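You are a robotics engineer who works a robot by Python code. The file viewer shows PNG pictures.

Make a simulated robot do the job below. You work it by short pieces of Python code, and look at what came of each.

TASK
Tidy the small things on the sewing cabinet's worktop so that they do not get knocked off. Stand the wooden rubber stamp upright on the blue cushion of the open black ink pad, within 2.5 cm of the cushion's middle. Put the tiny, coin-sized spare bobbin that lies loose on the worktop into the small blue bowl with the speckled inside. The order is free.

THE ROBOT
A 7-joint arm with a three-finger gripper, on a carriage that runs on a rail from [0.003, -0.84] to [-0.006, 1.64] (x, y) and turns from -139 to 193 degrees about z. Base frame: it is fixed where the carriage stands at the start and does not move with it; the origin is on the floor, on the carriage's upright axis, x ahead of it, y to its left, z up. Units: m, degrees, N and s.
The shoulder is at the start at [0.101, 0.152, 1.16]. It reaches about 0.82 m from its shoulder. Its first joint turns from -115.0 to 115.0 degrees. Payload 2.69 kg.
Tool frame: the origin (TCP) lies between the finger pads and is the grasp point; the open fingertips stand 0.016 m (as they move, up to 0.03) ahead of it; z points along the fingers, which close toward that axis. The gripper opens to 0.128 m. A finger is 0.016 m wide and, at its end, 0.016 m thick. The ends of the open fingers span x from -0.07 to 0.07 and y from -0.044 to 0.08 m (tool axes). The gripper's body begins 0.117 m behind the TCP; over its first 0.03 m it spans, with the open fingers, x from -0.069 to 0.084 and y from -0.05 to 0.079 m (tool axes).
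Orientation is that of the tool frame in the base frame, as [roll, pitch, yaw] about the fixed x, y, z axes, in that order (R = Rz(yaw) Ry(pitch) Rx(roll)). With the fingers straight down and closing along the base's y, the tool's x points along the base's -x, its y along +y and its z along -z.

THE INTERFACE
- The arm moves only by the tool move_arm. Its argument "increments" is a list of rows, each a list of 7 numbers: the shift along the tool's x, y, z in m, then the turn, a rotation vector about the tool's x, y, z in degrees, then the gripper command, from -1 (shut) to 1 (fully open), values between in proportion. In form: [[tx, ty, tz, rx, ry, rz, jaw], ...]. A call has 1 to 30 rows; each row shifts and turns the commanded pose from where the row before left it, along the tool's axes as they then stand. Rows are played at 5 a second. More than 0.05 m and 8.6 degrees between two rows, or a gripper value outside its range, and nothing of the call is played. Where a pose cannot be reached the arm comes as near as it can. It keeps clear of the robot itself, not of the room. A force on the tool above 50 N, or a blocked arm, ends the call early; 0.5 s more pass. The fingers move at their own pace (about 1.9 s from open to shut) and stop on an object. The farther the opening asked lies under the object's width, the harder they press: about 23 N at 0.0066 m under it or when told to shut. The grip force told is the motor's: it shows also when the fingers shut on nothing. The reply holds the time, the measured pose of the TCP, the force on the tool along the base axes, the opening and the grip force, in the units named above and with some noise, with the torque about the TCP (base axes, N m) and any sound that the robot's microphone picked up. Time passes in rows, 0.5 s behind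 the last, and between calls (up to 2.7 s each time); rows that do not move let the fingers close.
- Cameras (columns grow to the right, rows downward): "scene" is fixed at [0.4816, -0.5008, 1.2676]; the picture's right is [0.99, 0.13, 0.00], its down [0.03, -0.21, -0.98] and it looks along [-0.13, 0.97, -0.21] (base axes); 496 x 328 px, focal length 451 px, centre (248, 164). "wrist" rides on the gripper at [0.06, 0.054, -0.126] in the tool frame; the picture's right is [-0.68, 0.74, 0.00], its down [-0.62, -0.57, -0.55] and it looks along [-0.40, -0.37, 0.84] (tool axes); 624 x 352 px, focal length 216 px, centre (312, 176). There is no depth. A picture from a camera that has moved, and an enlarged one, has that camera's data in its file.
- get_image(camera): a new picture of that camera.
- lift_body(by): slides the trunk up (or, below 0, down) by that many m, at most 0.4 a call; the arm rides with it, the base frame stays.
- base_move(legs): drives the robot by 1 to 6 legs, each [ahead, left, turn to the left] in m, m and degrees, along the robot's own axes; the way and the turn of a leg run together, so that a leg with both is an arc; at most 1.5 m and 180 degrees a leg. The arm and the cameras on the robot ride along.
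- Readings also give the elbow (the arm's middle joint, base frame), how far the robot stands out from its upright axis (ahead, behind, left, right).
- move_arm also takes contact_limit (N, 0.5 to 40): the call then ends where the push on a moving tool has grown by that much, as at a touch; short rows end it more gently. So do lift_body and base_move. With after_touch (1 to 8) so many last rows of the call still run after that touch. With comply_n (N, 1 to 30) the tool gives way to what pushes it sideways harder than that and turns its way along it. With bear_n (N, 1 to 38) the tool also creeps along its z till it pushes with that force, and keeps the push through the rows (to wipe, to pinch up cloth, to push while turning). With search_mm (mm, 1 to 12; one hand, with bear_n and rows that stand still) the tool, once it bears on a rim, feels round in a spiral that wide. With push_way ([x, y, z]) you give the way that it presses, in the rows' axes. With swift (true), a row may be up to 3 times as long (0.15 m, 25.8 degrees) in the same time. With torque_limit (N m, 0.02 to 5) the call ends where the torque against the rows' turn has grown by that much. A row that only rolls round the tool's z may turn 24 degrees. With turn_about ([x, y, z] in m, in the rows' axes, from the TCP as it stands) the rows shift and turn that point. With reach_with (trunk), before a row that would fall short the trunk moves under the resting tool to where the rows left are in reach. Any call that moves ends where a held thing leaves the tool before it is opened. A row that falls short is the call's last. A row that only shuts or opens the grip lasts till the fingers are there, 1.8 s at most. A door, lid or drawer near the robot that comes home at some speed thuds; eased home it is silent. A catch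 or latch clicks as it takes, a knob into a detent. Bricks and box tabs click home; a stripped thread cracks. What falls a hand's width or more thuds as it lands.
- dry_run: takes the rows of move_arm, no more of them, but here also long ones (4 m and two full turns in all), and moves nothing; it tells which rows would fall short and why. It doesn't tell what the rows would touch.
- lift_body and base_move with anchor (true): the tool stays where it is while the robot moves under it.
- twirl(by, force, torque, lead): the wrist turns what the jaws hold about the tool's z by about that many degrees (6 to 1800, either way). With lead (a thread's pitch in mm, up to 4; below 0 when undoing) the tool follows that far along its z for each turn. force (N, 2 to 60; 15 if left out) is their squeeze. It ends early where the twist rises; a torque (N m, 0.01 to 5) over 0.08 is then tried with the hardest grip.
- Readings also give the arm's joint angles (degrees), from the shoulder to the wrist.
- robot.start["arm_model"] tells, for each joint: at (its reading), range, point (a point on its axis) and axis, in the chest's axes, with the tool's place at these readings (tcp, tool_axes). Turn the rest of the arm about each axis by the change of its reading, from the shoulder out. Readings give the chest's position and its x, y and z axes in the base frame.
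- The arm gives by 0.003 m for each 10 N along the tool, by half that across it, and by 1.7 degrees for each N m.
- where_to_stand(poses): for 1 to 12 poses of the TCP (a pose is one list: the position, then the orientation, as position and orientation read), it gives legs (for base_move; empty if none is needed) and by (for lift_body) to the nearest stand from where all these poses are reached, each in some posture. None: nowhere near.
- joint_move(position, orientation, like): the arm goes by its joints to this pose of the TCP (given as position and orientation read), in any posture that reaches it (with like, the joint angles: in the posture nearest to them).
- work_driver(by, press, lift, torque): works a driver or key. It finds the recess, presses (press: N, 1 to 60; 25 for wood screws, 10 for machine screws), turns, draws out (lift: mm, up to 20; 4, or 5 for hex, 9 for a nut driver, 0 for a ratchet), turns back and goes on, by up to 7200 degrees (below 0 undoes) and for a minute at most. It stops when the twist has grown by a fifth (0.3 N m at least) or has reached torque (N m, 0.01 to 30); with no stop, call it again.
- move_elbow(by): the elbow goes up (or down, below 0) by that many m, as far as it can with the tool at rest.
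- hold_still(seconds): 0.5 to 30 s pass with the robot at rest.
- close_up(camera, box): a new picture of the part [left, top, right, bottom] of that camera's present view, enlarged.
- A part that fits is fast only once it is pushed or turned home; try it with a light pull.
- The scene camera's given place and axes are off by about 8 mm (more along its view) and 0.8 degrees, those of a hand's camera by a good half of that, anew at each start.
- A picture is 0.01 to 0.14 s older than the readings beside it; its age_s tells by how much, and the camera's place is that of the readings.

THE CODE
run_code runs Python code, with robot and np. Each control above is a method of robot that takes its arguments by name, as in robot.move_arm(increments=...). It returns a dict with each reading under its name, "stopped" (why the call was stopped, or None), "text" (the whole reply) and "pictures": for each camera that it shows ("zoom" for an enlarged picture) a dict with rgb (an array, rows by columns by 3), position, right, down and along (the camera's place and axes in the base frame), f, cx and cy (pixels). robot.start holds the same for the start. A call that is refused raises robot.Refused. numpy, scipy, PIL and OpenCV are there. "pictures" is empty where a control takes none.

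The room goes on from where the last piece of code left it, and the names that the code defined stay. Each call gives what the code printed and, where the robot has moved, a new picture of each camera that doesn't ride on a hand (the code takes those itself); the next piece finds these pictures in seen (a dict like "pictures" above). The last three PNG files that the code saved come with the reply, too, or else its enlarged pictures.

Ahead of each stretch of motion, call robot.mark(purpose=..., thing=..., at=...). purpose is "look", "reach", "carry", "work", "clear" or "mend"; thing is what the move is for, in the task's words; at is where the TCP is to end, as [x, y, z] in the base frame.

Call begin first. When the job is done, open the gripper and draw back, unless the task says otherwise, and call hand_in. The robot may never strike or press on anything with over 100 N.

Request:
begin()

```text
The code runs in /workdir/runs/start0.
time: 0.0
position: [0.0324, 0.4264, 1.2458]
orientation: [180.0, -0.1, 179.9]
ft_force: [0.6, -0.8, -0.1]
ft_torque: [0.01, 0.02, 0.0]
width: 0.1279
finger_force: 0.1
joint angles: [-74.9, -28.9, 4.0, 79.3, -40.4, 119.2, 63.5]
elbow: [0.0877, 0.2054, 1.4646]
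trunk travel left (down, up): [-0.797, 0.193]
robot x, y, heading: [-0.0012, -0.0041, -0.1]
stands out: [0.218, 0.218, 1.851, 1.05]
chest position: [-0.0003, 0.0001, 1.1802]
chest axes: [[1.0, 0.0, 0.0], [0.0, 1.0, 0.0], [0.0, 0.0, 1.0]]
at 0 s; pictures: scene
```

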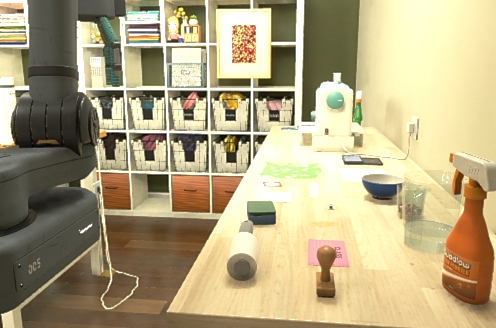

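```python
from PIL import Image
import json
for k,v in robot.start.items():
    if k!='pictures': print(k, v)
print({k:{a:(b if a!='rgb' else b.shape) for a,b in v.items()} for k,v in robot.start['pictures'].items()})
def save(p,name,s=1):
    im=Image.fromarray(np.asarray(p['rgb']).astype('uint8'))
    if s!=1: im=im.resize((int(im.width*s),int(im.height*s)),Image.LANCZOS)
    im.save(name)
r=robot.get_image(camera='scene'); S0=r['pictures']['scene']; save(S0,'scene.png',2.5)
r=robot.get_image(camera='wrist'); W0=r['pictures']['wrist']; save(W0,'wrist.png',2)
r=robot.close_up(camera='scene',box=[220,130,460,310]); Z=r['pictures']['zoom']; print({a:(b if a!='rgb' else b.shape) for a,b in Z.items()}); save(Z,'z.png')
```

```text
stopped None
text time: 0.0
position: [0.0324, 0.4264, 1.2458]
orientation: [180.0, -0.1, 179.9]
ft_force: [0.6, -0.8, -0.1]
ft_torque: [0.01, 0.02, 0.0]
width: 0.1279
finger_force: 0.1
joint angles: [-74.9, -28.9, 4.0, 79.3, -40.4, 119.2, 63.5]
elbow: [0.0877, 0.2054, 1.4646]
trunk travel left (down, up): [-0.797, 0.193]
robot x, y, heading: [-0.0012, -0.0041, -0.1]
stands out: [0.218, 0.218, 1.851, 1.05]
chest position: [-0.0003, 0.0001, 1.1802]
chest axes: [[1.0, 0.0, 0.0], [0.0, 1.0, 0.0], [0.0, 0.0, 1.0]]
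time 0.0
position [0.0324, 0.4264, 1.2458]
orientation [180.0, -0.1, 179.9]
ft_force [0.6, -0.8, -0.1]
ft_torque [0.01, 0.02, 0.0]
width 0.1279
finger_force 0.1
joint angles [-74.9, -28.9, 4.0, 79.3, -40.4, 119.2, 63.5]
elbow [0.0877, 0.2054, 1.4646]
trunk travel left (down, up) [-0.797, 0.193]
robot x, y, heading [-0.0012, -0.0041, -0.1]
stands out [0.218, 0.218, 1.851, 1.05]
chest position [-0.0003, 0.0001, 1.1802]
chest axes [[1.0, 0.0, 0.0], [0.0, 1.0, 0.0], [0.0, 0.0, 1.0]]
arm_model {'at': [-74.91, -28.93, 3.96, 79.33, -40.42, 119.23, 63.48], 'range': [[-112.0, 112.0], [-135.0, 135.0], [-18.0, 155.0], [2.0, 147.0], [-164.0, 164.0], [-164.0, 164.0], [-172.0, 172.0]], 'point': [[0.06, 0.0, -0.1], [0.1009, 0.1516, -0.02], [0.1009, 0.1516, 0.0], [0.0877, 0.2049, 0.2841], [0.071, 0.2728, 0.3277], [0.0334, 0.4257, 0.3462], [0.0333, 0.4257, 0.2762]], 'axis': [[0.0, 0.0, -1.0], [0.0, 0.0, -1.0], [-0.971, -0.2392, 0.0], [-0.971, -0.2392, 0.0], [-0.2375, 0.9643, 0.1168], [-0.7746, 0.3883, -0.4992], [-0.001, 0.0005, -1.0]], 'slides': [False, False, False, False, False, False, False], 'tcp': [0.0331, 0.4258, 0.0662], 'tool_axes': [[-1.0, 0.0017, 0.001], [0.0017, 1.0, 0.0005], [-0.001, 0.0005, -1.0]]}
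{'scene': {'position': array([ 0.4816, -0.5008,  1.2676]), 'right': array([0.9916, 0.1296, 0.    ]), 'down': array([ 0.0272, -0.208 , -0.9777]), 'along': array([-0.1267,  0.9695, -0.2098]), 'f': 450.6, 'cx': 248.0, 'cy': 164.0, 'age_s': 0.088, 'rgb': (328, 496, 3)}, 'wrist': {'position': array([-0.027 ,  0.4811,  1.3732]), 'right': array([ 0.6775,  0.7355, -0.0009]), 'down': array([ 0.6154, -0.5663,  0.5482]), 'along': array([ 0.4027, -0.372 , -0.8363]), 'f': 216.5, 'cx': 312.0, 'cy': 176.0, 'age_s': 0.03, 'rgb': (352, 624, 3)}}
{'position': array([ 0.4816, -0.5008,  1.2676]), 'right': array([0.9916, 0.1296, 0.    ]), 'down': array([ 0.0272, -0.208 , -0.9777]), 'along': array([-0.1267,  0.9695, -0.2098]), 'f': 821.1, 'cx': 80.4, 'cy': 62.0, 'age_s': 0.088, 'rgb': (328, 496, 3)}
at 0 s; pictures: scene.png, wrist.png, z.png
```

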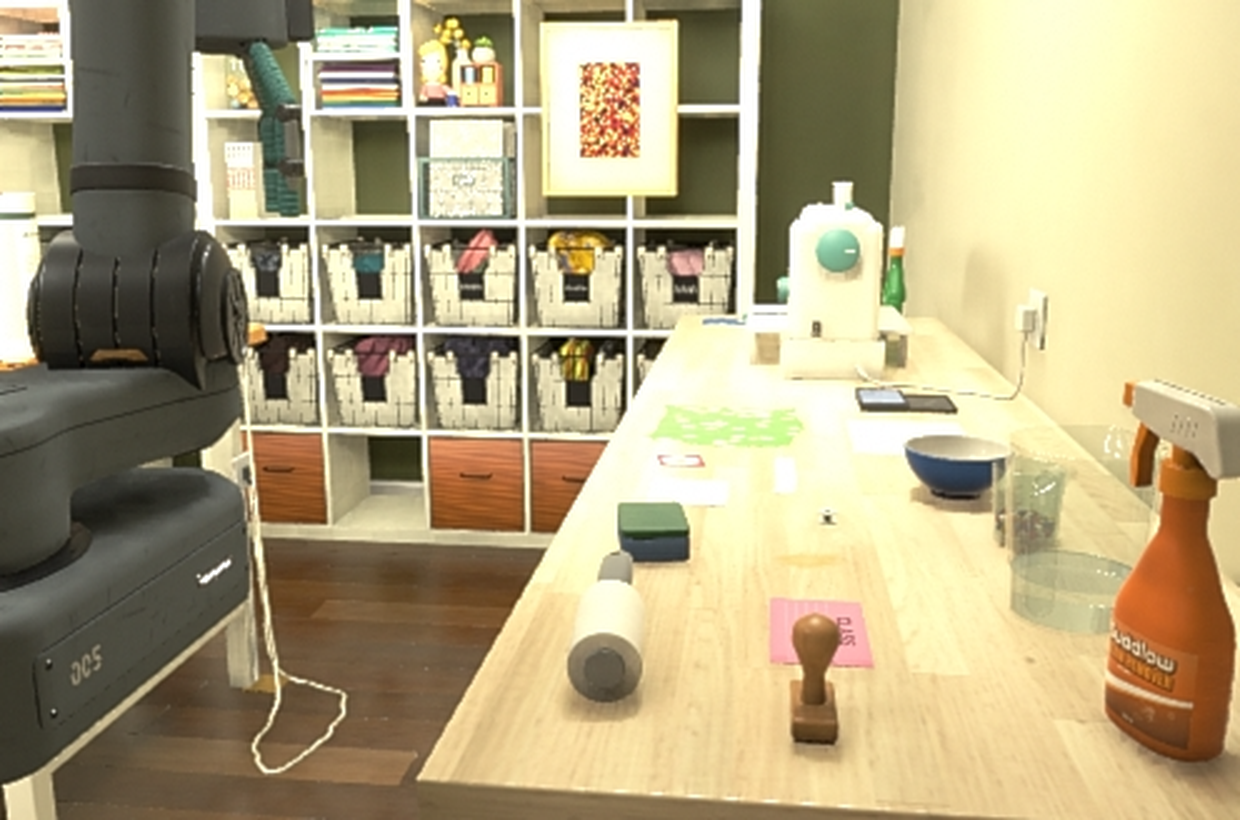

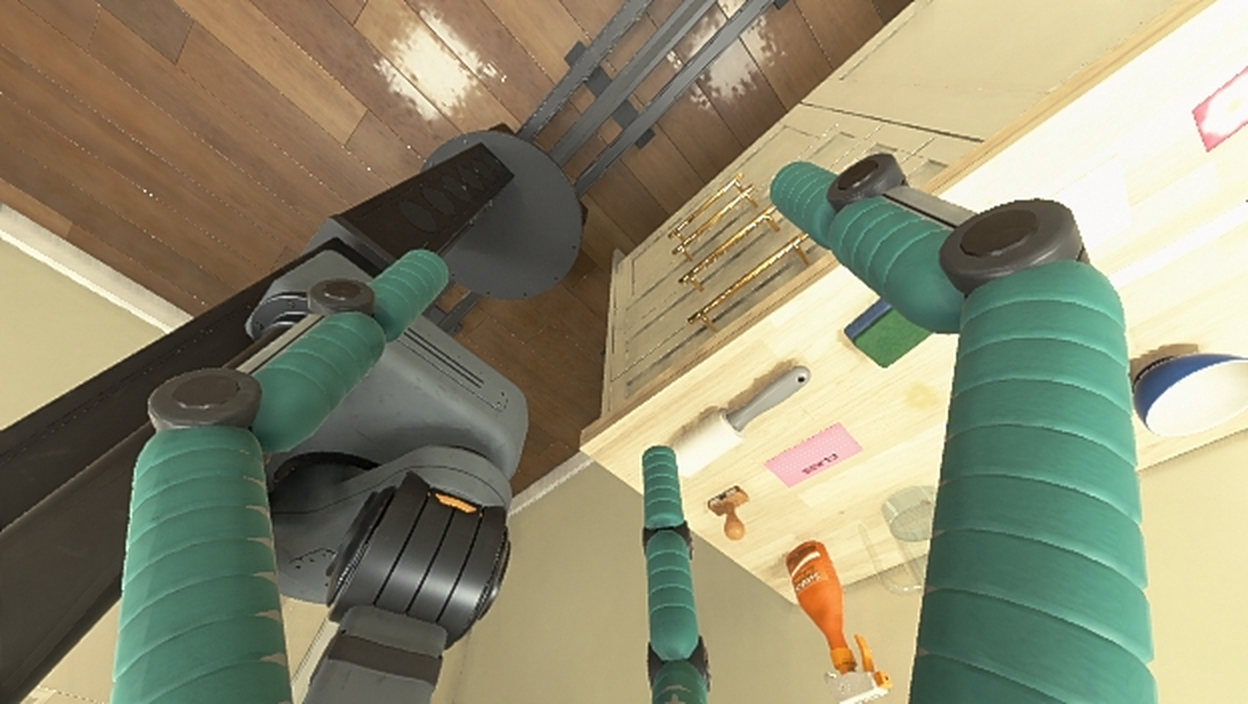

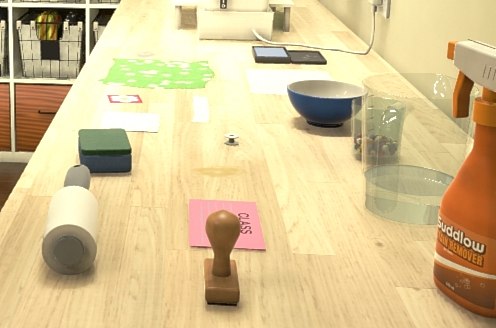

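```python
def zoom(cam,box):
    return robot.close_up(camera=cam,box=box)['pictures']['zoom']
def zc(cam,u,v,w):
    ar={'scene':328/496,'wrist':352/624}[cam]
    return zoom(cam,[u-w/2,v-w*ar/2,u+w/2,v+w*ar/2])
Zs=zc('scene',326,270,100); Zb=zc('scene',331,207,60); Zp=zc('scene',362,160,70); Zw=zc('scene',383,186,80)
def tile(ps,name,nc=2,s=1.5):
    ims=[Image.fromarray(np.asarray(p['rgb']).astype('uint8')) for p in ps]
    w=int(ims[0].width*s);h=int(ims[0].height*s)
    T=Image.new('RGB',(w*nc,h*((len(ims)+nc-1)//nc)))
    for i,im in enumerate(ims): T.paste(im.resize((w,h),Image.LANCZOS),((i%nc)*w,(i//nc)*h))
    T.save(name)
tile([Zs,Zb,Zp,Zw],'t.png')
for p in (Zs,Zb,Zp,Zw): print(p['f'],p['cx'],p['cy'],p['rgb'].shape)
Ws=zc('wrist',365,255,104); Ww=zc('wrist',572,190,104)
tile([Ws,Ww],'t2.png',nc=1)
for p in (Ws,Ww): print(p['f'],p['cx'],p['cy'],p['rgb'].shape)
```

```text
2232.5 -138.5 -361.2 (328, 496, 3)
3724.8 -438.1 -191.5 (328, 496, 3)
3192.7 -559.8 192.3 (328, 496, 3)
2788.5 -587.5 27.8 (328, 496, 3)
1299.0 -6.0 -298.0 (352, 624, 3)
1299.0 -1248.0 92.0 (352, 624, 3)
at 0 s; pictures: t.png, t2.png
```

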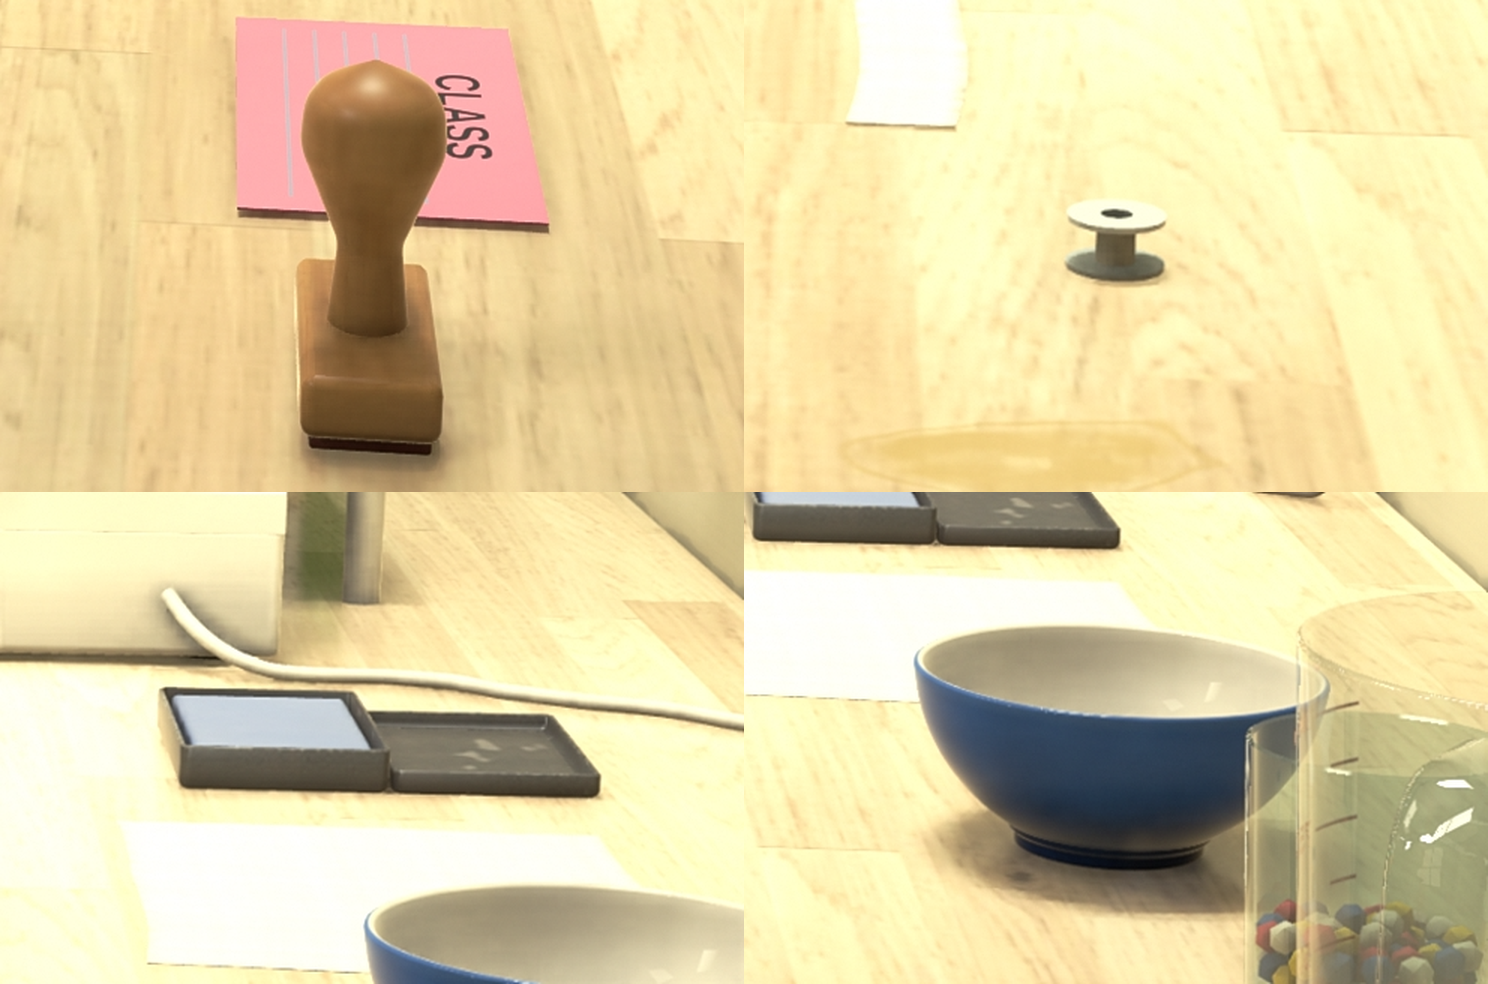

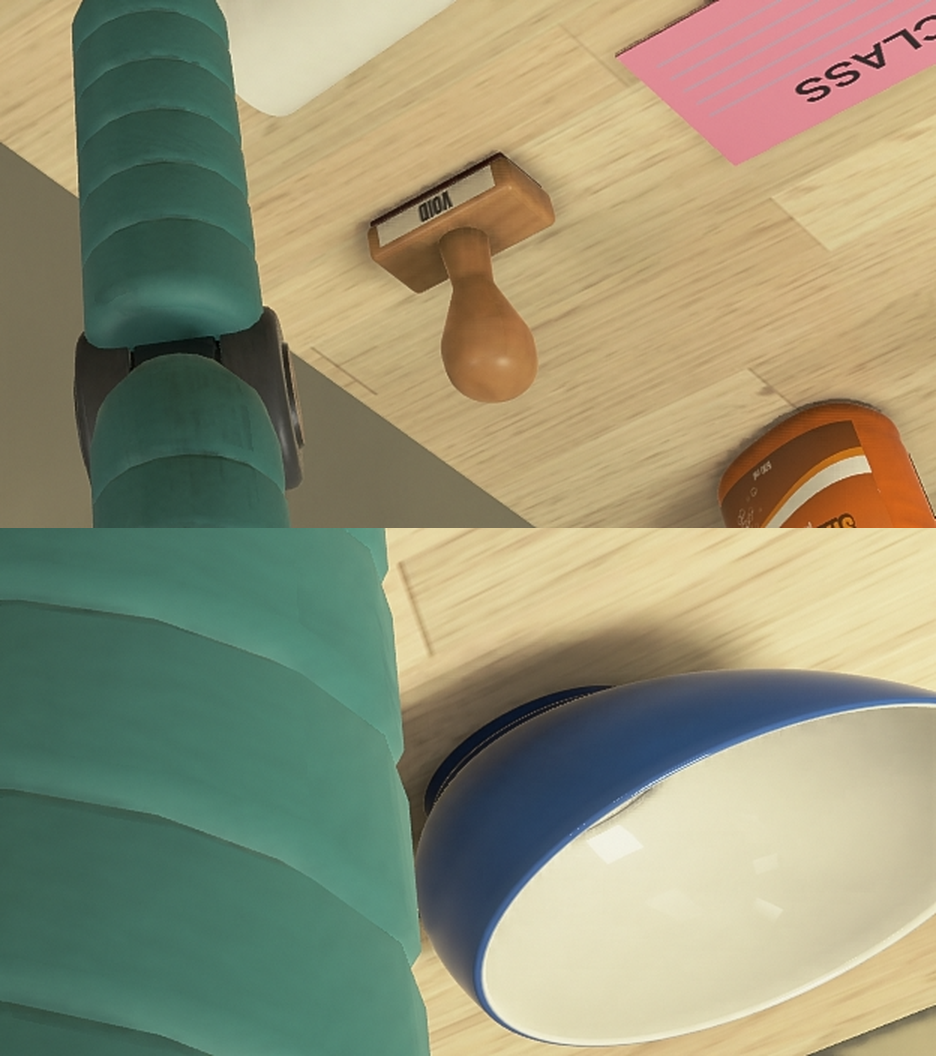

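```python
def ray(p,u,v):
    d=np.array(p['along'])+np.array(p['right'])*(u-p['cx'])/p['f']+np.array(p['down'])*(v-p['cy'])/p['f']
    return np.array(p['position'],float),d/np.linalg.norm(d)
def tri(*rs):
    A=np.zeros((3,3));b=np.zeros(3)
    for o,d in rs:
        M=np.eye(3)-np.outer(d,d);A+=M;b+=M@o
    x=np.linalg.solve(A,b)
    return x.round(4),[round(float(np.linalg.norm(np.cross(x-o,d))),4) for o,d in rs]
def onz(p,u,v,z):
    o,d=ray(p,u,v); return (o+d*(z-o[2])/d[2]).round(4)
def proj(p,X):
    d=np.array(X)-np.array(p['position']); z=d@p['along']
    return np.array([p['cx']+p['f']*(d@p['right'])/z,p['cy']+p['f']*(d@p['down'])/z])
s=1.5
print('knob',tri(ray(Zs,374/s,128/s),ray(Ws,490/s,355/s)))
print('card near-left',tri(ray(Zs,237/s,208/s),ray(Ws,617/s,55/s)))
print('card near-right',tri(ray(Zs,549/s,224/s),ray(Ws,736/s,166/s)))
print('stamp base near-left bottom',tri(ray(Zs,309/s,449/s),ray(Ws,372/s,222/s)))
print('table corner',tri(ray(S0,418/2.5,777/2.5),ray(W0,581/2,446/2)))
A=zc('scene',290,128,70);B=zc('scene',350,110,100);C=zc('scene',420,205,110);D=zc('scene',290,180,110)
tile([A,B,C,D],'t.png')
```

```text
knob (array([0.5206, 0.205 , 0.9679]), [0.0017, 0.0017])
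card near-left (array([0.4922, 0.2924, 0.9073]), [0.0018, 0.0018])
card near-right (array([0.5693, 0.2927, 0.9078]), [0.002, 0.002])
stamp base near-left bottom (array([0.5084, 0.1763, 0.9053]), [0.0024, 0.0024])
table corner (array([0.2788, 0.1079, 0.9025]), [0.002, 0.002])
at 0 s; pictures: t.png
```

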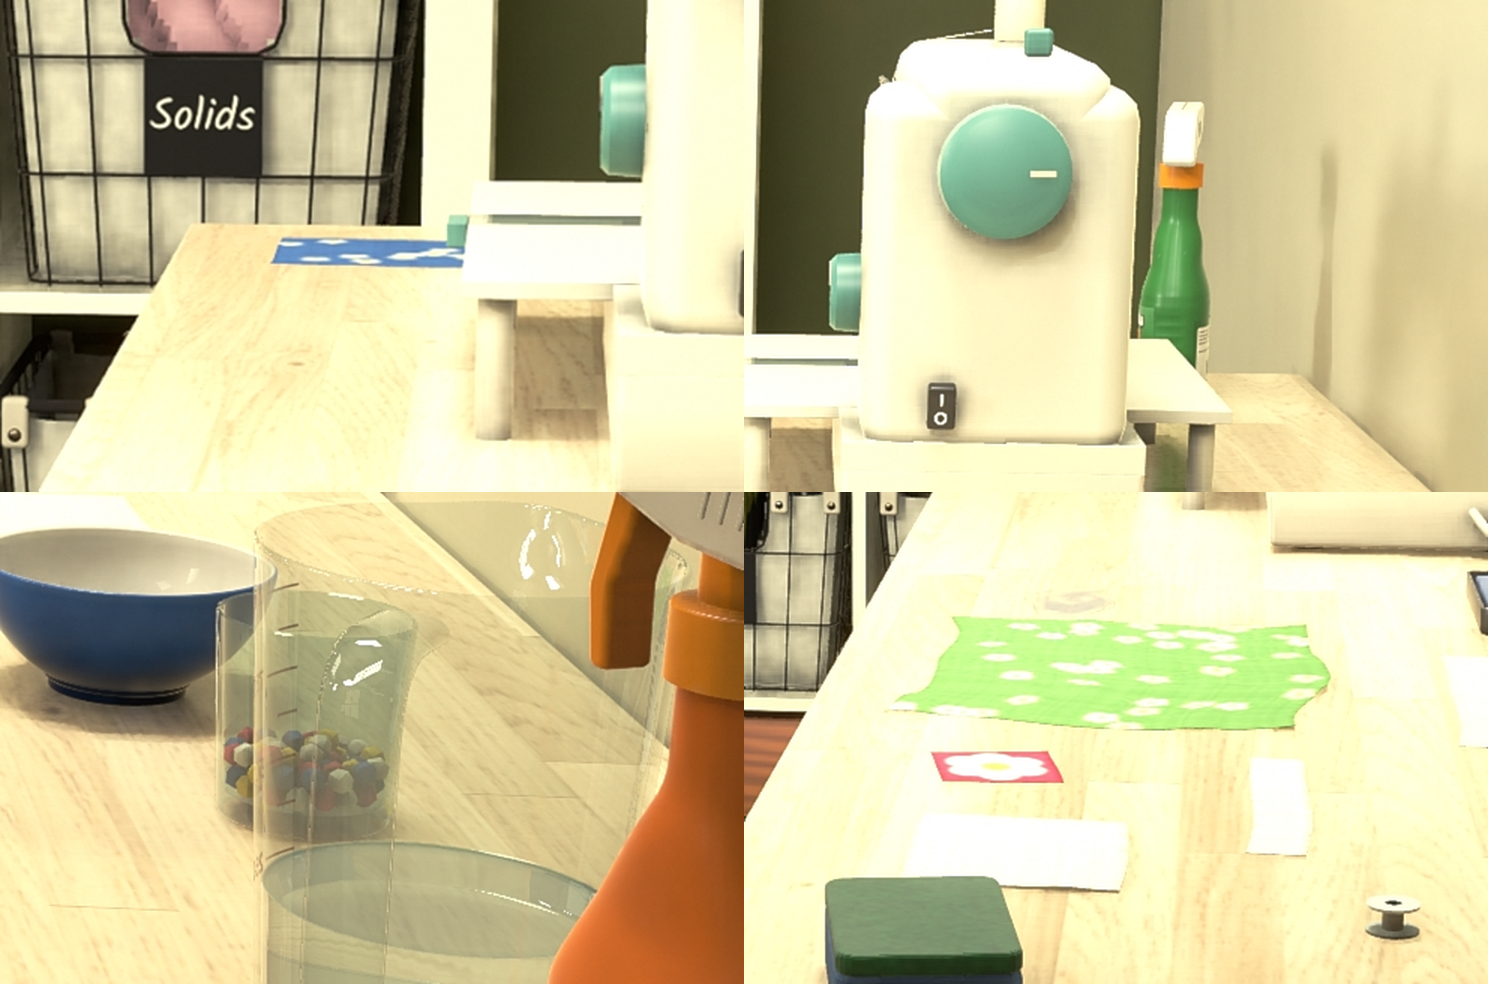

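```python
zt=0.905
print('bobbin bottom',onz(Zb,(1115-744)/s,264/s,zt+0.001), onz(Zb,(1065-744)/s,264/s,zt+0.001),onz(Zb,(1165-744)/s,264/s,zt+0.001))
for h in (0.010,0.012,0.014): print(' top',h,onz(Zb,(1117-744)/s,213/s,zt+h))
print('pad bottom near', onz(Zp,182/s,(787-492)/s,zt),onz(Zp,388/s,(791-492)/s,zt),onz(Zp,598/s,(797-492)/s,zt))
for h in (0.015,0.018):
  print('pad top',h,[onz(Zp,u/s,(v-492)/s,zt+h) for u,v in [(181,748),(389,751),(357,692),(160,688)]])
print('bowl foot near',onz(Zw,(1110-744)/s,(869-492)/s,zt), onz(Zw,(1015-744)/s,(842-492)/s,zt),onz(Zw,(1203-744)/s,(848-492)/s,zt))
for h in (0.05,0.055,0.06): print('rim',h,[onz(Zw,(u-744)/s,(v-492)/s,zt+h) for u,v in [(915,660),(1331,688),(1090,626),(1150,719)]])
print('machine base near',onz(Zp,275/s,(657-492)/s,zt),onz(S0,785/2.5,378/2.5,zt))
print('glass',onz(C,305/s,(835-492)/s,zt),'jug',onz(S0,1075/2.5,605/2.5,zt),'spray',onz(S0,1165/2.5,730/2.5,zt))
print('sponge',onz(S0,655/2.5,560/2.5,zt),'roller',onz(S0,605/2.5,700/2.5,zt))
print('stamp',[onz(Zs,u/s,v/s,z) for u,v,z in [(309,449,zt),(432,455,zt),(300,378,zt+.022),(441,382,zt+.022),(298,260,zt+.022),(426,265,zt+.022)]])
print([onz(Ws,u/s,v/s,z) for u,v,z in [(372,222,zt),(500,153,zt),(371,259,zt+.022),(418,293,zt+.022),(555,220,zt+.022)]])
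print('knob diam', 145/s/Zs['f']*np.dot(np.array([0.5206,0.205,0.9679])-Zs['position'],Zs['along']))
for v in (60,128,240,322):
    o,d=ray(Zs,372/s,v/s); print(v,o+d*(0.205-o[1])/d[1])
```

```text
bobbin bottom [0.5506 0.6478 0.906 ] [0.5401 0.6464 0.906 ] [0.5611 0.6492 0.906 ]
 top 0.01 [0.551  0.6551 0.915 ]
 top 0.012 [0.5507 0.6486 0.917 ]
 top 0.014 [0.5503 0.642  0.919 ]
pad bottom near [0.6274 1.2112 0.905 ] [0.6998 1.2138 0.905 ] [0.7726 1.2132 0.905 ]
pad top 0.015 [array([0.6261, 1.2075, 0.92  ]), array([0.6991, 1.2118, 0.92  ]), array([0.7002, 1.3224, 0.92  ]), array([0.6268, 1.3208, 0.92  ])]
pad top 0.018 [array([0.6248, 1.1928, 0.923 ]), array([0.6973, 1.197 , 0.923 ]), array([0.6983, 1.3067, 0.923 ]), array([0.6256, 1.3051, 0.923 ])]
bowl foot near [0.697  0.7467 0.905 ] [0.6726 0.7726 0.905 ] [0.7287 0.7734 0.905 ]
rim 0.05 [array([0.643 , 0.7999, 0.955 ]), array([0.7643, 0.7799, 0.955 ]), array([0.7043, 0.8542, 0.955 ]), array([0.7035, 0.7344, 0.955 ])]
rim 0.055 [array([0.6404, 0.7791, 0.96  ]), array([0.7598, 0.7594, 0.96  ]), array([0.7007, 0.8325, 0.96  ]), array([0.6999, 0.7147, 0.96  ])]
rim 0.06 [array([0.6379, 0.7583, 0.965 ]), array([0.7553, 0.739 , 0.965 ]), array([0.6972, 0.8109, 0.965 ]), array([0.6964, 0.6949, 0.965 ])]
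machine base near [0.6847 1.4734 0.905 ] [0.517 1.48  0.905]
glass [0.7381 0.588  0.905 ] jug [0.748  0.4423 0.905 ] spray [0.7499 0.223  0.905 ]
sponge [0.3832 0.5079 0.905 ] roller [0.3772 0.2175 0.905 ]
stamp [array([0.5066, 0.1734, 0.905 ]), array([0.5329, 0.1742, 0.905 ]), array([0.5038, 0.1628, 0.927 ]), array([0.5334, 0.1649, 0.927 ]), array([0.5043, 0.2199, 0.927 ]), array([0.5332, 0.2211, 0.927 ])]
[array([0.5121, 0.1759, 0.905 ]), array([0.5123, 0.2327, 0.905 ]), array([0.5031, 0.1777, 0.927 ]), array([0.5304, 0.1786, 0.927 ]), array([0.5296, 0.2384, 0.927 ])]
knob diam 0.032137449705113855
60 [0.51846512 0.205      0.98256023]
128 [0.51903917 0.205      0.96654865]
240 [0.51999586 0.205      0.9398641 ]
322 [0.52070529 0.205      0.92007629]
at 0 s; pictures: none, as the robot has not moved
```

```python
from scipy.spatial.transform import Rotation as Rot, Slerp
from scipy.interpolate import CubicSpline, PchipInterpolator
def Rm(o): return Rot.from_euler('xyz',o,degrees=True)
last=robot.start
def show(r):
    print(r['text'])
def jaw(w): return float(np.clip(w/0.128*2-1,-1,1))
def rows_from(p0,R0,P,Rs,J):
    rows=[];p=np.array(p0,float);R=R0
    for q,Q,j in zip(P,Rs,J):
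        rows.append([*map(float,R.inv().apply(q-p)),*map(float,(R.inv()*Q).as_rotvec(degrees=True)),float(j)])
        p=q;R=Q
    return rows
def bez(ctrl,n=400):
    t=np.linspace(0,1,n)[:,None];pts=[np.array(c,float)[None,:]+0*t for c in ctrl]
    while len(pts)>1: pts=[(1-t)*a+t*b for a,b in zip(pts[:-1],pts[1:])]
    return pts[0]
def plan(r,ctrl,o1,j0,j1,vmax=0.042,nmin=3,o0=None):
    p0=np.array(r['position']);R0=Rm(r['orientation'] if o0 is None else o0);R1=Rm(o1) if not isinstance(o1,Rot) else o1
    C=bez([p0]+list(ctrl));sl=np.r_[0,np.cumsum(np.linalg.norm(np.diff(C,axis=0),axis=1))]
    ang=(R0.inv()*R1).magnitude()*180/np.pi
    n=nmin
    while True:
        k=np.arange(n)+0.5; ramp=min(n/2,4)
        v=np.minimum(1,np.minimum(k,n-k)/ramp); v=np.sin(v*np.pi/2); v/=v.sum()
        if v.max()*sl[-1]<=vmax and v.max()*ang<=8: break
        n+=1
    u=np.clip(np.cumsum(v),0,1)
    P=np.stack([np.interp(u*sl[-1],sl,C[:,i]) for i in range(3)],1)
    sp=Slerp([0,1],Rot.concatenate([R0,R1]))
    return rows_from(p0,R0,P,[sp(x) for x in u],j0+(j1-j0)*u),P
DOWN=[180,0,180]
for name,ps in dict(stamp=[[0.52,0.204,0.968],[0.52,0.204,1.10]],pad=[[0.663,1.266,0.983],[0.663,1.266,1.08]],bob=[[0.55,0.648,0.935],[0.55,0.648,1.05]],bowl=[[0.70,0.772,0.955],[0.70,0.772,1.04]],both=[[0.55,0.648,0.935],[0.70,0.772,0.955],[0.70,0.772,1.04]],all=[[0.55,0.648,0.935],[0.70,0.772,0.955],[0.70,0.772,1.04],[0.663,1.266,0.983],[0.663,1.266,1.05]]).items():
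    print(name,robot.where_to_stand(poses=[p+DOWN for p in ps])['text'])
rows,P=plan(last,[[0.35,0.28,1.24],[0.52,0.204,1.16],[0.52,0.204,1.05]],DOWN,1,jaw(0.085))
print(len(rows)); print(robot.dry_run(increments=rows+[[0,0,0.085,0,0,0,0]]))
```

```text
stamp legs: []
by: 0.1
pad legs: [[-0.0042, 1.1286, 0.0], [0.0, 0.0, -30.0]]
by: 0.1
bob legs: [[-0.0017, 0.45, 0.0], [0.0, 0.0, -15.0]]
by: 0.1
bowl legs: None
by: None
both legs: None
by: None
all legs: None
by: None
18
{'stopped': None, 'text': 'every row is in reach', 'every row is in reach': '', 'pictures': {}}
at 0 s; pictures: scene
```

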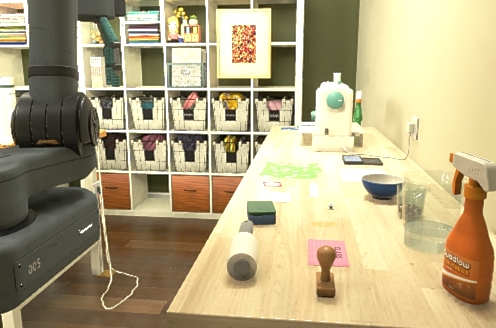

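```python
from scipy.optimize import least_squares
AM=robot.start['arm_model']
def fk(q,chest=(0,0,1.1802),head=0,allp=False):
    R=np.eye(3);t=np.zeros(3);pts=[]
    for qi,a0,p,ax in zip(q,AM['at'],AM['point'],AM['axis']):
        p=np.array(p);ax=np.array(ax)/np.linalg.norm(ax)
        pts.append(R@p+t)
        Ri=Rot.from_rotvec(ax*np.radians(qi-a0)).as_matrix();ti=p-Ri@p
        t=R@ti+t;R=R@Ri
    H=Rot.from_euler('z',head,degrees=True).as_matrix()
    P=H@(R@np.array(AM['tcp'])+t)+chest;Q=H@R@np.array(AM['tool_axes']).T
    if allp: return P,Q,[(H@x+chest).round(3) for x in pts]
    return P,Q
rng=np.array(AM['range'])
def ik(p,R,q0,chest,head=0):
    def f(q):
        P,Q=fk(q,chest,head)
        return np.r_[(P-p)*1000,(R.inv()*Rot.from_matrix(Q)).as_rotvec(degrees=True)*5,(q-q0)*0.005]
    s_=least_squares(f,np.clip(q0,rng[:,0]+1,rng[:,1]-1),bounds=(rng[:,0],rng[:,1]))
    return s_.x.round(1),round(float(np.linalg.norm(s_.fun[:6])),2)
q0=np.array(AM['at'])
RD=Rm(DOWN)
def lean(deg,az=0): # fingers point outward toward azimuth az
    ax=np.array([np.sin(np.radians(az)),-np.cos(np.radians(az)),0]); return Rot.from_rotvec(ax*deg,degrees=True)*RD
print(lean(15).apply([0,0,1]))
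qs,e=ik(np.array([0.52,0.204,0.968]),RD,q0,(0,0,1.18));print(qs,e,fk(qs,allp=True)[2])
for by in (0.9,1.0,1.05,1.1,1.15,1.2):
  for cz in (1.18,1.28):
    print('pad',by,cz,ik(np.array([0.663,1.266,0.983]),RD,qs,(0,by,cz)),ik(np.array([0.663,1.266,1.04]),RD,qs,(0,by,cz)))
for by in (0.5,0.6,0.7,0.8):
    print('bob',by,ik(np.array([0.55,0.648,0.935]),RD,qs,(0,by,1.18)))
    for l in (0,10,15): print('  bowl',l,ik(np.array([0.70,0.772,0.95]),lean(l),qs,(0,by,1.18)),ik(np.array([0.685,0.772,1.02]),lean(l),qs,(0,by,1.18)))
for l in (5,10,15):
    o=list(lean(l).as_euler('xyz',degrees=True))
    print(l,robot.where_to_stand(poses=[[0.55,0.648,0.935]+DOWN,[0.695,0.772,0.95]+o,[0.685,0.772,1.02]+o])['text'])
```

```text
[ 2.58819045e-01  1.22464680e-16 -9.65925826e-01]
[-17.4  -9.5  30.5 111.3 -11.5  44.3  15.4] 0.0 [array([0.06, 0.  , 1.08]), array([0.21 , 0.047, 1.16 ]), array([0.21 , 0.047, 1.18 ]), array([0.367, 0.127, 1.41 ]), array([0.433, 0.16 , 1.373]), array([0.52 , 0.204, 1.248]), array([0.52 , 0.204, 1.178])]
pad 0.9 1.18 (array([-31.3,   0. ,  74.2,  15.5, -33.4, 105.7,  -2.2]), 21.23) (array([-31.3,   0. ,  68.3,  15.5, -36.8, 112.5,  -5.5]), 29.6)
pad 0.9 1.28 (array([-31.3,   0. ,  84.9,  15.5, -27.5,  92.2,   3.8]), 16.88) (array([-31.3,   0. ,  78.8,  15.5, -30.8, 100.1,   0.4]), 17.74)
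pad 1.0 1.18 (array([-21.2,  -3.4,  60.9,  44. , -26.4,  89.4,  -1.7]), 0.0) (array([-22.5,  -1.7,  61.2,  29.4, -34.8, 108.6, -10.6]), 0.01)
pad 1.0 1.28 (array([-20.9,  -3.8,  69.8,  49.3, -19.8,  71.5,   4.9]), 0.0) (array([-20.9,  -3.8,  63.8,  48.3, -22.9,  80.3,   1.8]), 0.0)
pad 1.05 1.18 (array([-16.5,  -4.2,  54.6,  57.3, -22.9,  80.5,  -2.2]), 0.0) (array([-17. ,  -3.6,  52.1,  48.6, -28.6,  94.9,  -8. ]), 0.0)
pad 1.05 1.28 (array([-16.4,  -4.4,  64.6,  61.3, -17.1,  63.3,   3.6]), 0.0) (array([-16.4,  -4.4,  58.2,  60.5, -20. ,  72. ,   0.8]), 0.0)
pad 1.1 1.18 (array([-12.2,  -4.2,  50.6,  65.7, -21. ,  75. ,  -4.5]), 0.0) (array([-12.5,  -3.9,  47.3,  58.4, -26. ,  88.5,  -9.6]), 0.0)
pad 1.1 1.28 (array([-12.2,  -4.2,  61.2,  69.2, -15.5,  57.9,   1. ]), 0.0) (array([-12.2,  -4.3,  54.6,  68.6, -18.2,  66.7,  -1.8]), 0.0)
pad 1.15 1.18 (array([ -8. ,  -3.9,  47.9,  71.3, -19.8,  71.5,  -7.9]), 0.0) (array([ -8.1,  -3.7,  44.2,  64.6, -24.5,  84.6, -12.6]), 0.0)
pad 1.15 1.28 (array([ -8.2,  -3.7,  58.9,  74.6, -14.4,  54.2,  -2.5]), 0.0) (array([ -8.1,  -3.8,  52.1,  73.9, -17.1,  63.2,  -5.2]), 0.0)
pad 1.2 1.18 (array([ -3.9,  -3.2,  46.3,  74.7, -19.1,  69.3, -12. ]), 0.0) (array([ -3.9,  -3.2,  42.3,  68.3, -23.6,  82.3, -16.5]), 0.0)
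pad 1.2 1.28 (array([ -4.1,  -2.9,  57.5,  77.9, -13.7,  51.9,  -6.7]), 0.0) (array([ -4. ,  -3.1,  50.6,  77.3, -16.4,  61. ,  -9.4]), 0.0)
bob 0.5 (array([-11.7,  -7.4,  36.3, 110.4,  -9.9,  38.6,   9.1]), 0.0)
  bowl 0 (array([-23. ,   0. ,  77.6,  15.6, -32.1, 102.9,  -9.1]), 11.22) (array([-23.5,   0. ,  70. ,  15.6, -37.6, 114. , -14.1]), 9.48)
  bowl 10 (array([-21.6,  -4.1,  60.6,  53.8, -23.3,  66.4,  10.1]), 0.0) (array([-22. ,  -4.4,  51.8,  55.1, -26.2,  75.7,   6.9]), 0.0)
  bowl 15 (array([-21.9,  -4.9,  55.4,  66.5, -23.4,  52.5,  19. ]), 0.0) (array([-22.3,  -5.3,  46.3,  67.6, -25.4,  62.1,  15.2]), 0.0)
bob 0.6 (array([ -2.2,  -4.9,  33.7, 116.2,  -8.9,  34.8,  -1.7]), 0.0)
  bowl 0 (array([-13.1,  -2.5,  64.3,  44.7, -24.3,  84.2,  -8.7]), 0.0) (array([-13.2,  -2.9,  55.3,  46.8, -27.8,  93.1, -11.7]), 0.0)
  bowl 10 (array([-13. ,  -4.3,  51.9,  72.8, -18.3,  53.4,   5.8]), 0.0) (array([-13.2,  -4.7,  42.6,  73.7, -21. ,  63.5,   2.6]), 0.0)
  bowl 15 (array([-13.6,  -4.4,  48. ,  82.8, -18.6,  40.9,  13.5]), 0.0) (array([-13.7,  -5. ,  38.3,  83.5, -20.4,  51.4,   9.4]), 0.0)
bob 0.7 (array([  7.5,  -2.1,  33.8, 116.2,  -8.9,  34.8, -14.3]), 0.0)
  bowl 0 (array([ -4.7,  -2.3,  58.2,  58.1, -21.1,  75.2, -14.1]), 0.0) (array([ -4.6,  -2.7,  49.1,  59.5, -24.5,  84.6, -17.2]), 0.0)
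  bowl 10 (array([ -4.5,  -3.3,  47.9,  81.5, -14.5,  47.4,  -3.1]), 0.0) (array([ -4.4,  -3.7,  38.3,  82.2, -17.3,  58. ,  -6.3]), 0.0)
  bowl 15 (array([ -4.5,  -3.7,  44.4,  90.7, -13.2,  34.9,   2.7]), 0.0) (array([ -4.4,  -4.2,  34.2,  91.4, -15.5,  46. ,  -1. ]), 0.0)
bob 0.8 (array([ 16.6,   0.9,  36.4, 110.3, -10. ,  38.7, -27.5]), 0.0)
  bowl 0 (array([  3.3,  -1.1,  57.2,  60.1, -20.6,  73.8, -22.8]), 0.0) (array([  3.6,  -1.4,  48.1,  61.5, -24. ,  83.4, -26.2]), 0.0)
  bowl 10 (array([  4.2,  -2. ,  47.2,  83.1, -11.5,  46.3, -14.7]), 0.0) (array([  4.5,  -2.3,  37.5,  83.7, -14.7,  57. , -17.6]), 0.0)
  bowl 15 (array([  5.2,  -3.3,  43.7,  92.1,  -7.6,  33.8, -11.4]), 0.0) (array([  5.2,  -3.3,  33.5,  92.8, -10.9,  45. , -14.2]), 0.0)
5 legs: [[-0.0025, 0.6786, 0.0], [0.0, 0.0, -30.0]]
by: 0.1
10 legs: [[-0.0025, 0.6786, 0.0], [0.0, 0.0, -30.0]]
by: 0.1
15 legs: [[-0.0025, 0.6786, 0.0], [0.0, 0.0, -30.0]]
by: 0.1
at 0 s; pictures: scene
```

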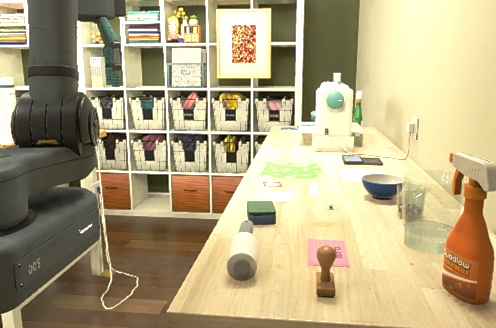

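```python
robot.mark(purpose='reach',thing='wooden rubber stamp',at=[0.52,0.204,0.972])
J=jaw(0.08)
rows,P=plan(last,[[0.35,0.28,1.24],[0.52,0.204,1.16],[0.52,0.204,1.04]],DOWN,1,J)
last=robot.move_arm(increments=rows);show(last)
W1=robot.get_image(camera='wrist')['pictures']['wrist'];save(W1,'wrist.png',2)
u,v=proj(W1,[0.52,0.204,0.95]);print(u,v)
W1z=zc('wrist',u,v,156);save(W1z,'z.png',2)
S1z=zc('scene',326,235,220);save(S1z,'z2.png',2.5)
```

```text
time: 4.2
position: [0.5206, 0.204, 1.0402]
orientation: [-179.9, -0.1, -179.9]
ft_force: [-0.4, -0.8, -0.3]
ft_torque: [-0.01, 0.0, -0.01]
width: 0.0794
finger_force: 0.1
joint angles: [-14.0, -14.3, 22.5, 104.1, -17.0, 62.7, 11.4]
elbow: [0.3382, 0.105, 1.4295]
joints allow a turn about the tool's z of: [170.0, -190.0]
trunk travel left (down, up): [-0.797, 0.193]
robot x, y, heading: [-0.0012, -0.0041, -0.1]
stands out: [0.59, 0.218, 1.851, 1.05]
chest position: [-0.0002, 0.0001, 1.1802]
chest axes: [[1.0, 0.0, -0.0001], [0.0, 1.0, 0.0], [0.0001, 0.0, 1.0]]
312.6218597709889 125.57372867633455
at 5 s; pictures: scene, wrist.png, z.png, z2.png
```

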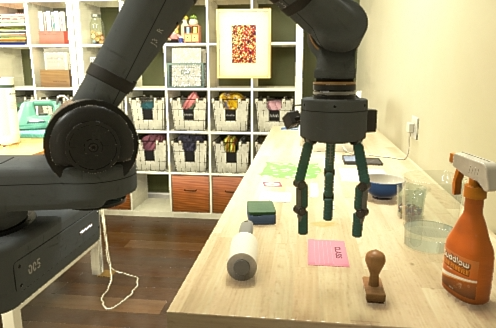

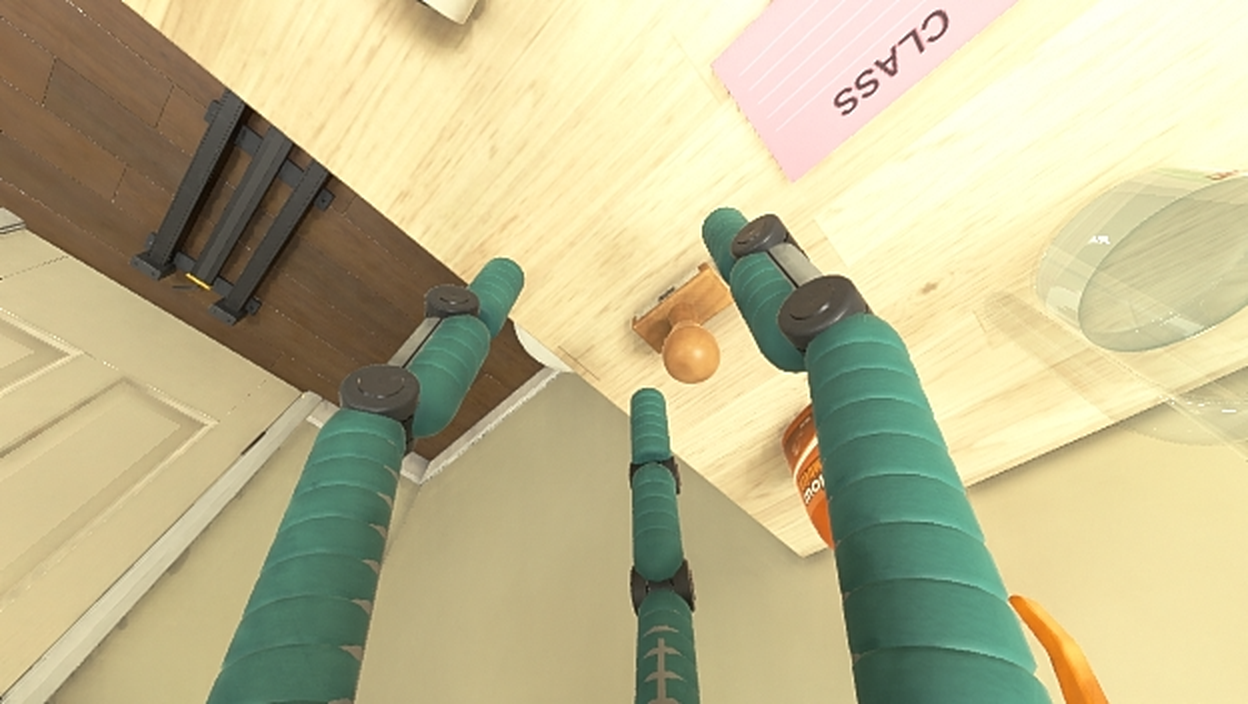

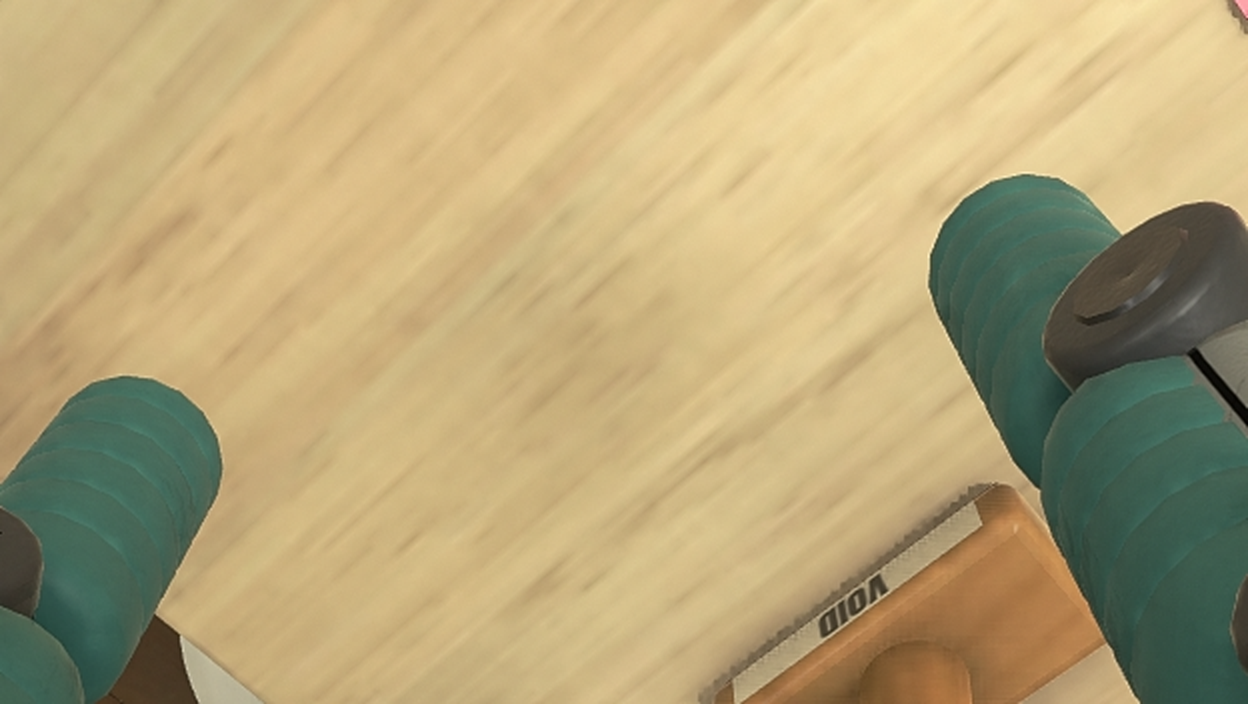

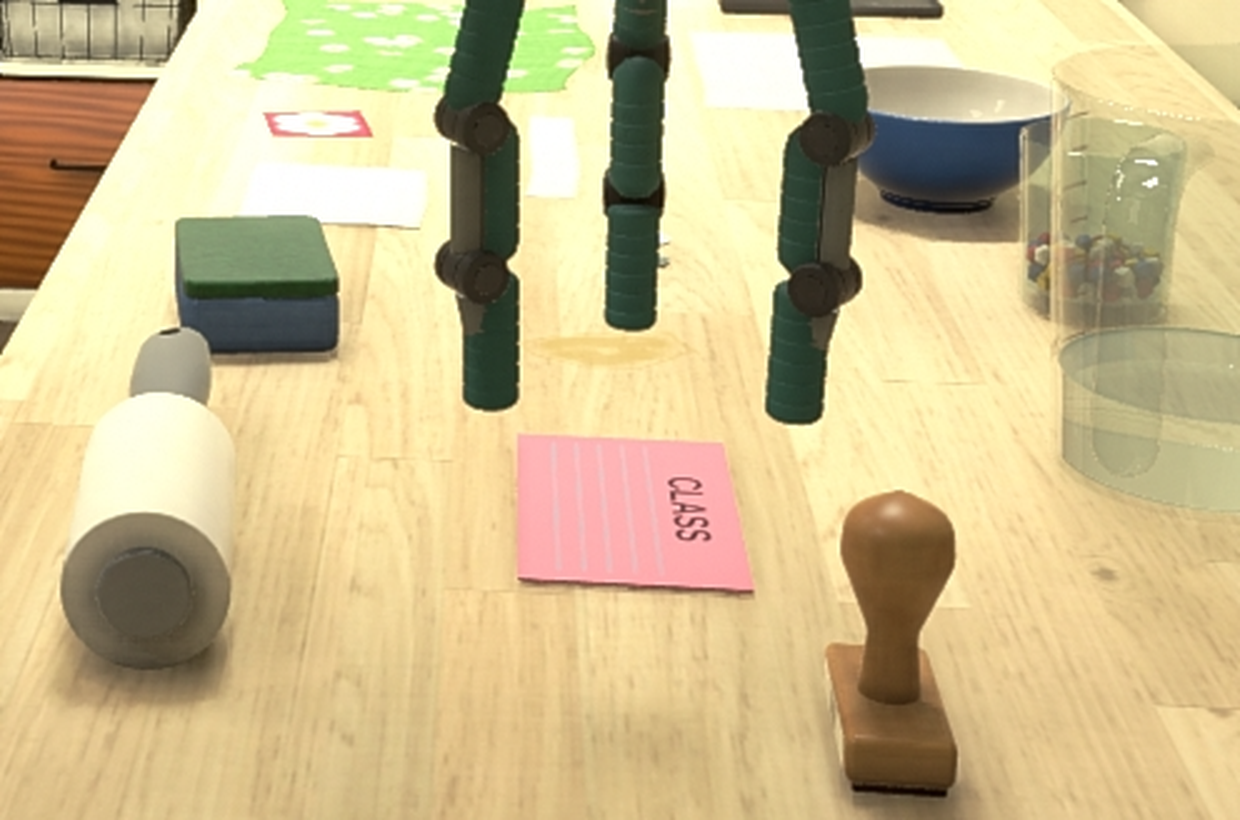

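```python
Zs2=zc('scene',375,276,100); W1z=zc('wrist',342,162,125)
save(Zs2,'z.png',2);save(W1z,'z2.png',2)
Zb2=zc('scene',331,207,60); Zp2=zc('scene',362,160,70); Zw2=zc('scene',383,186,80); Zf=zc('scene',331,222,90)
tile([Zf,Zb2,Zp2,Zw2],'t.png')
```

```text
at 5 s; pictures: z.png, z2.png, t.png
```

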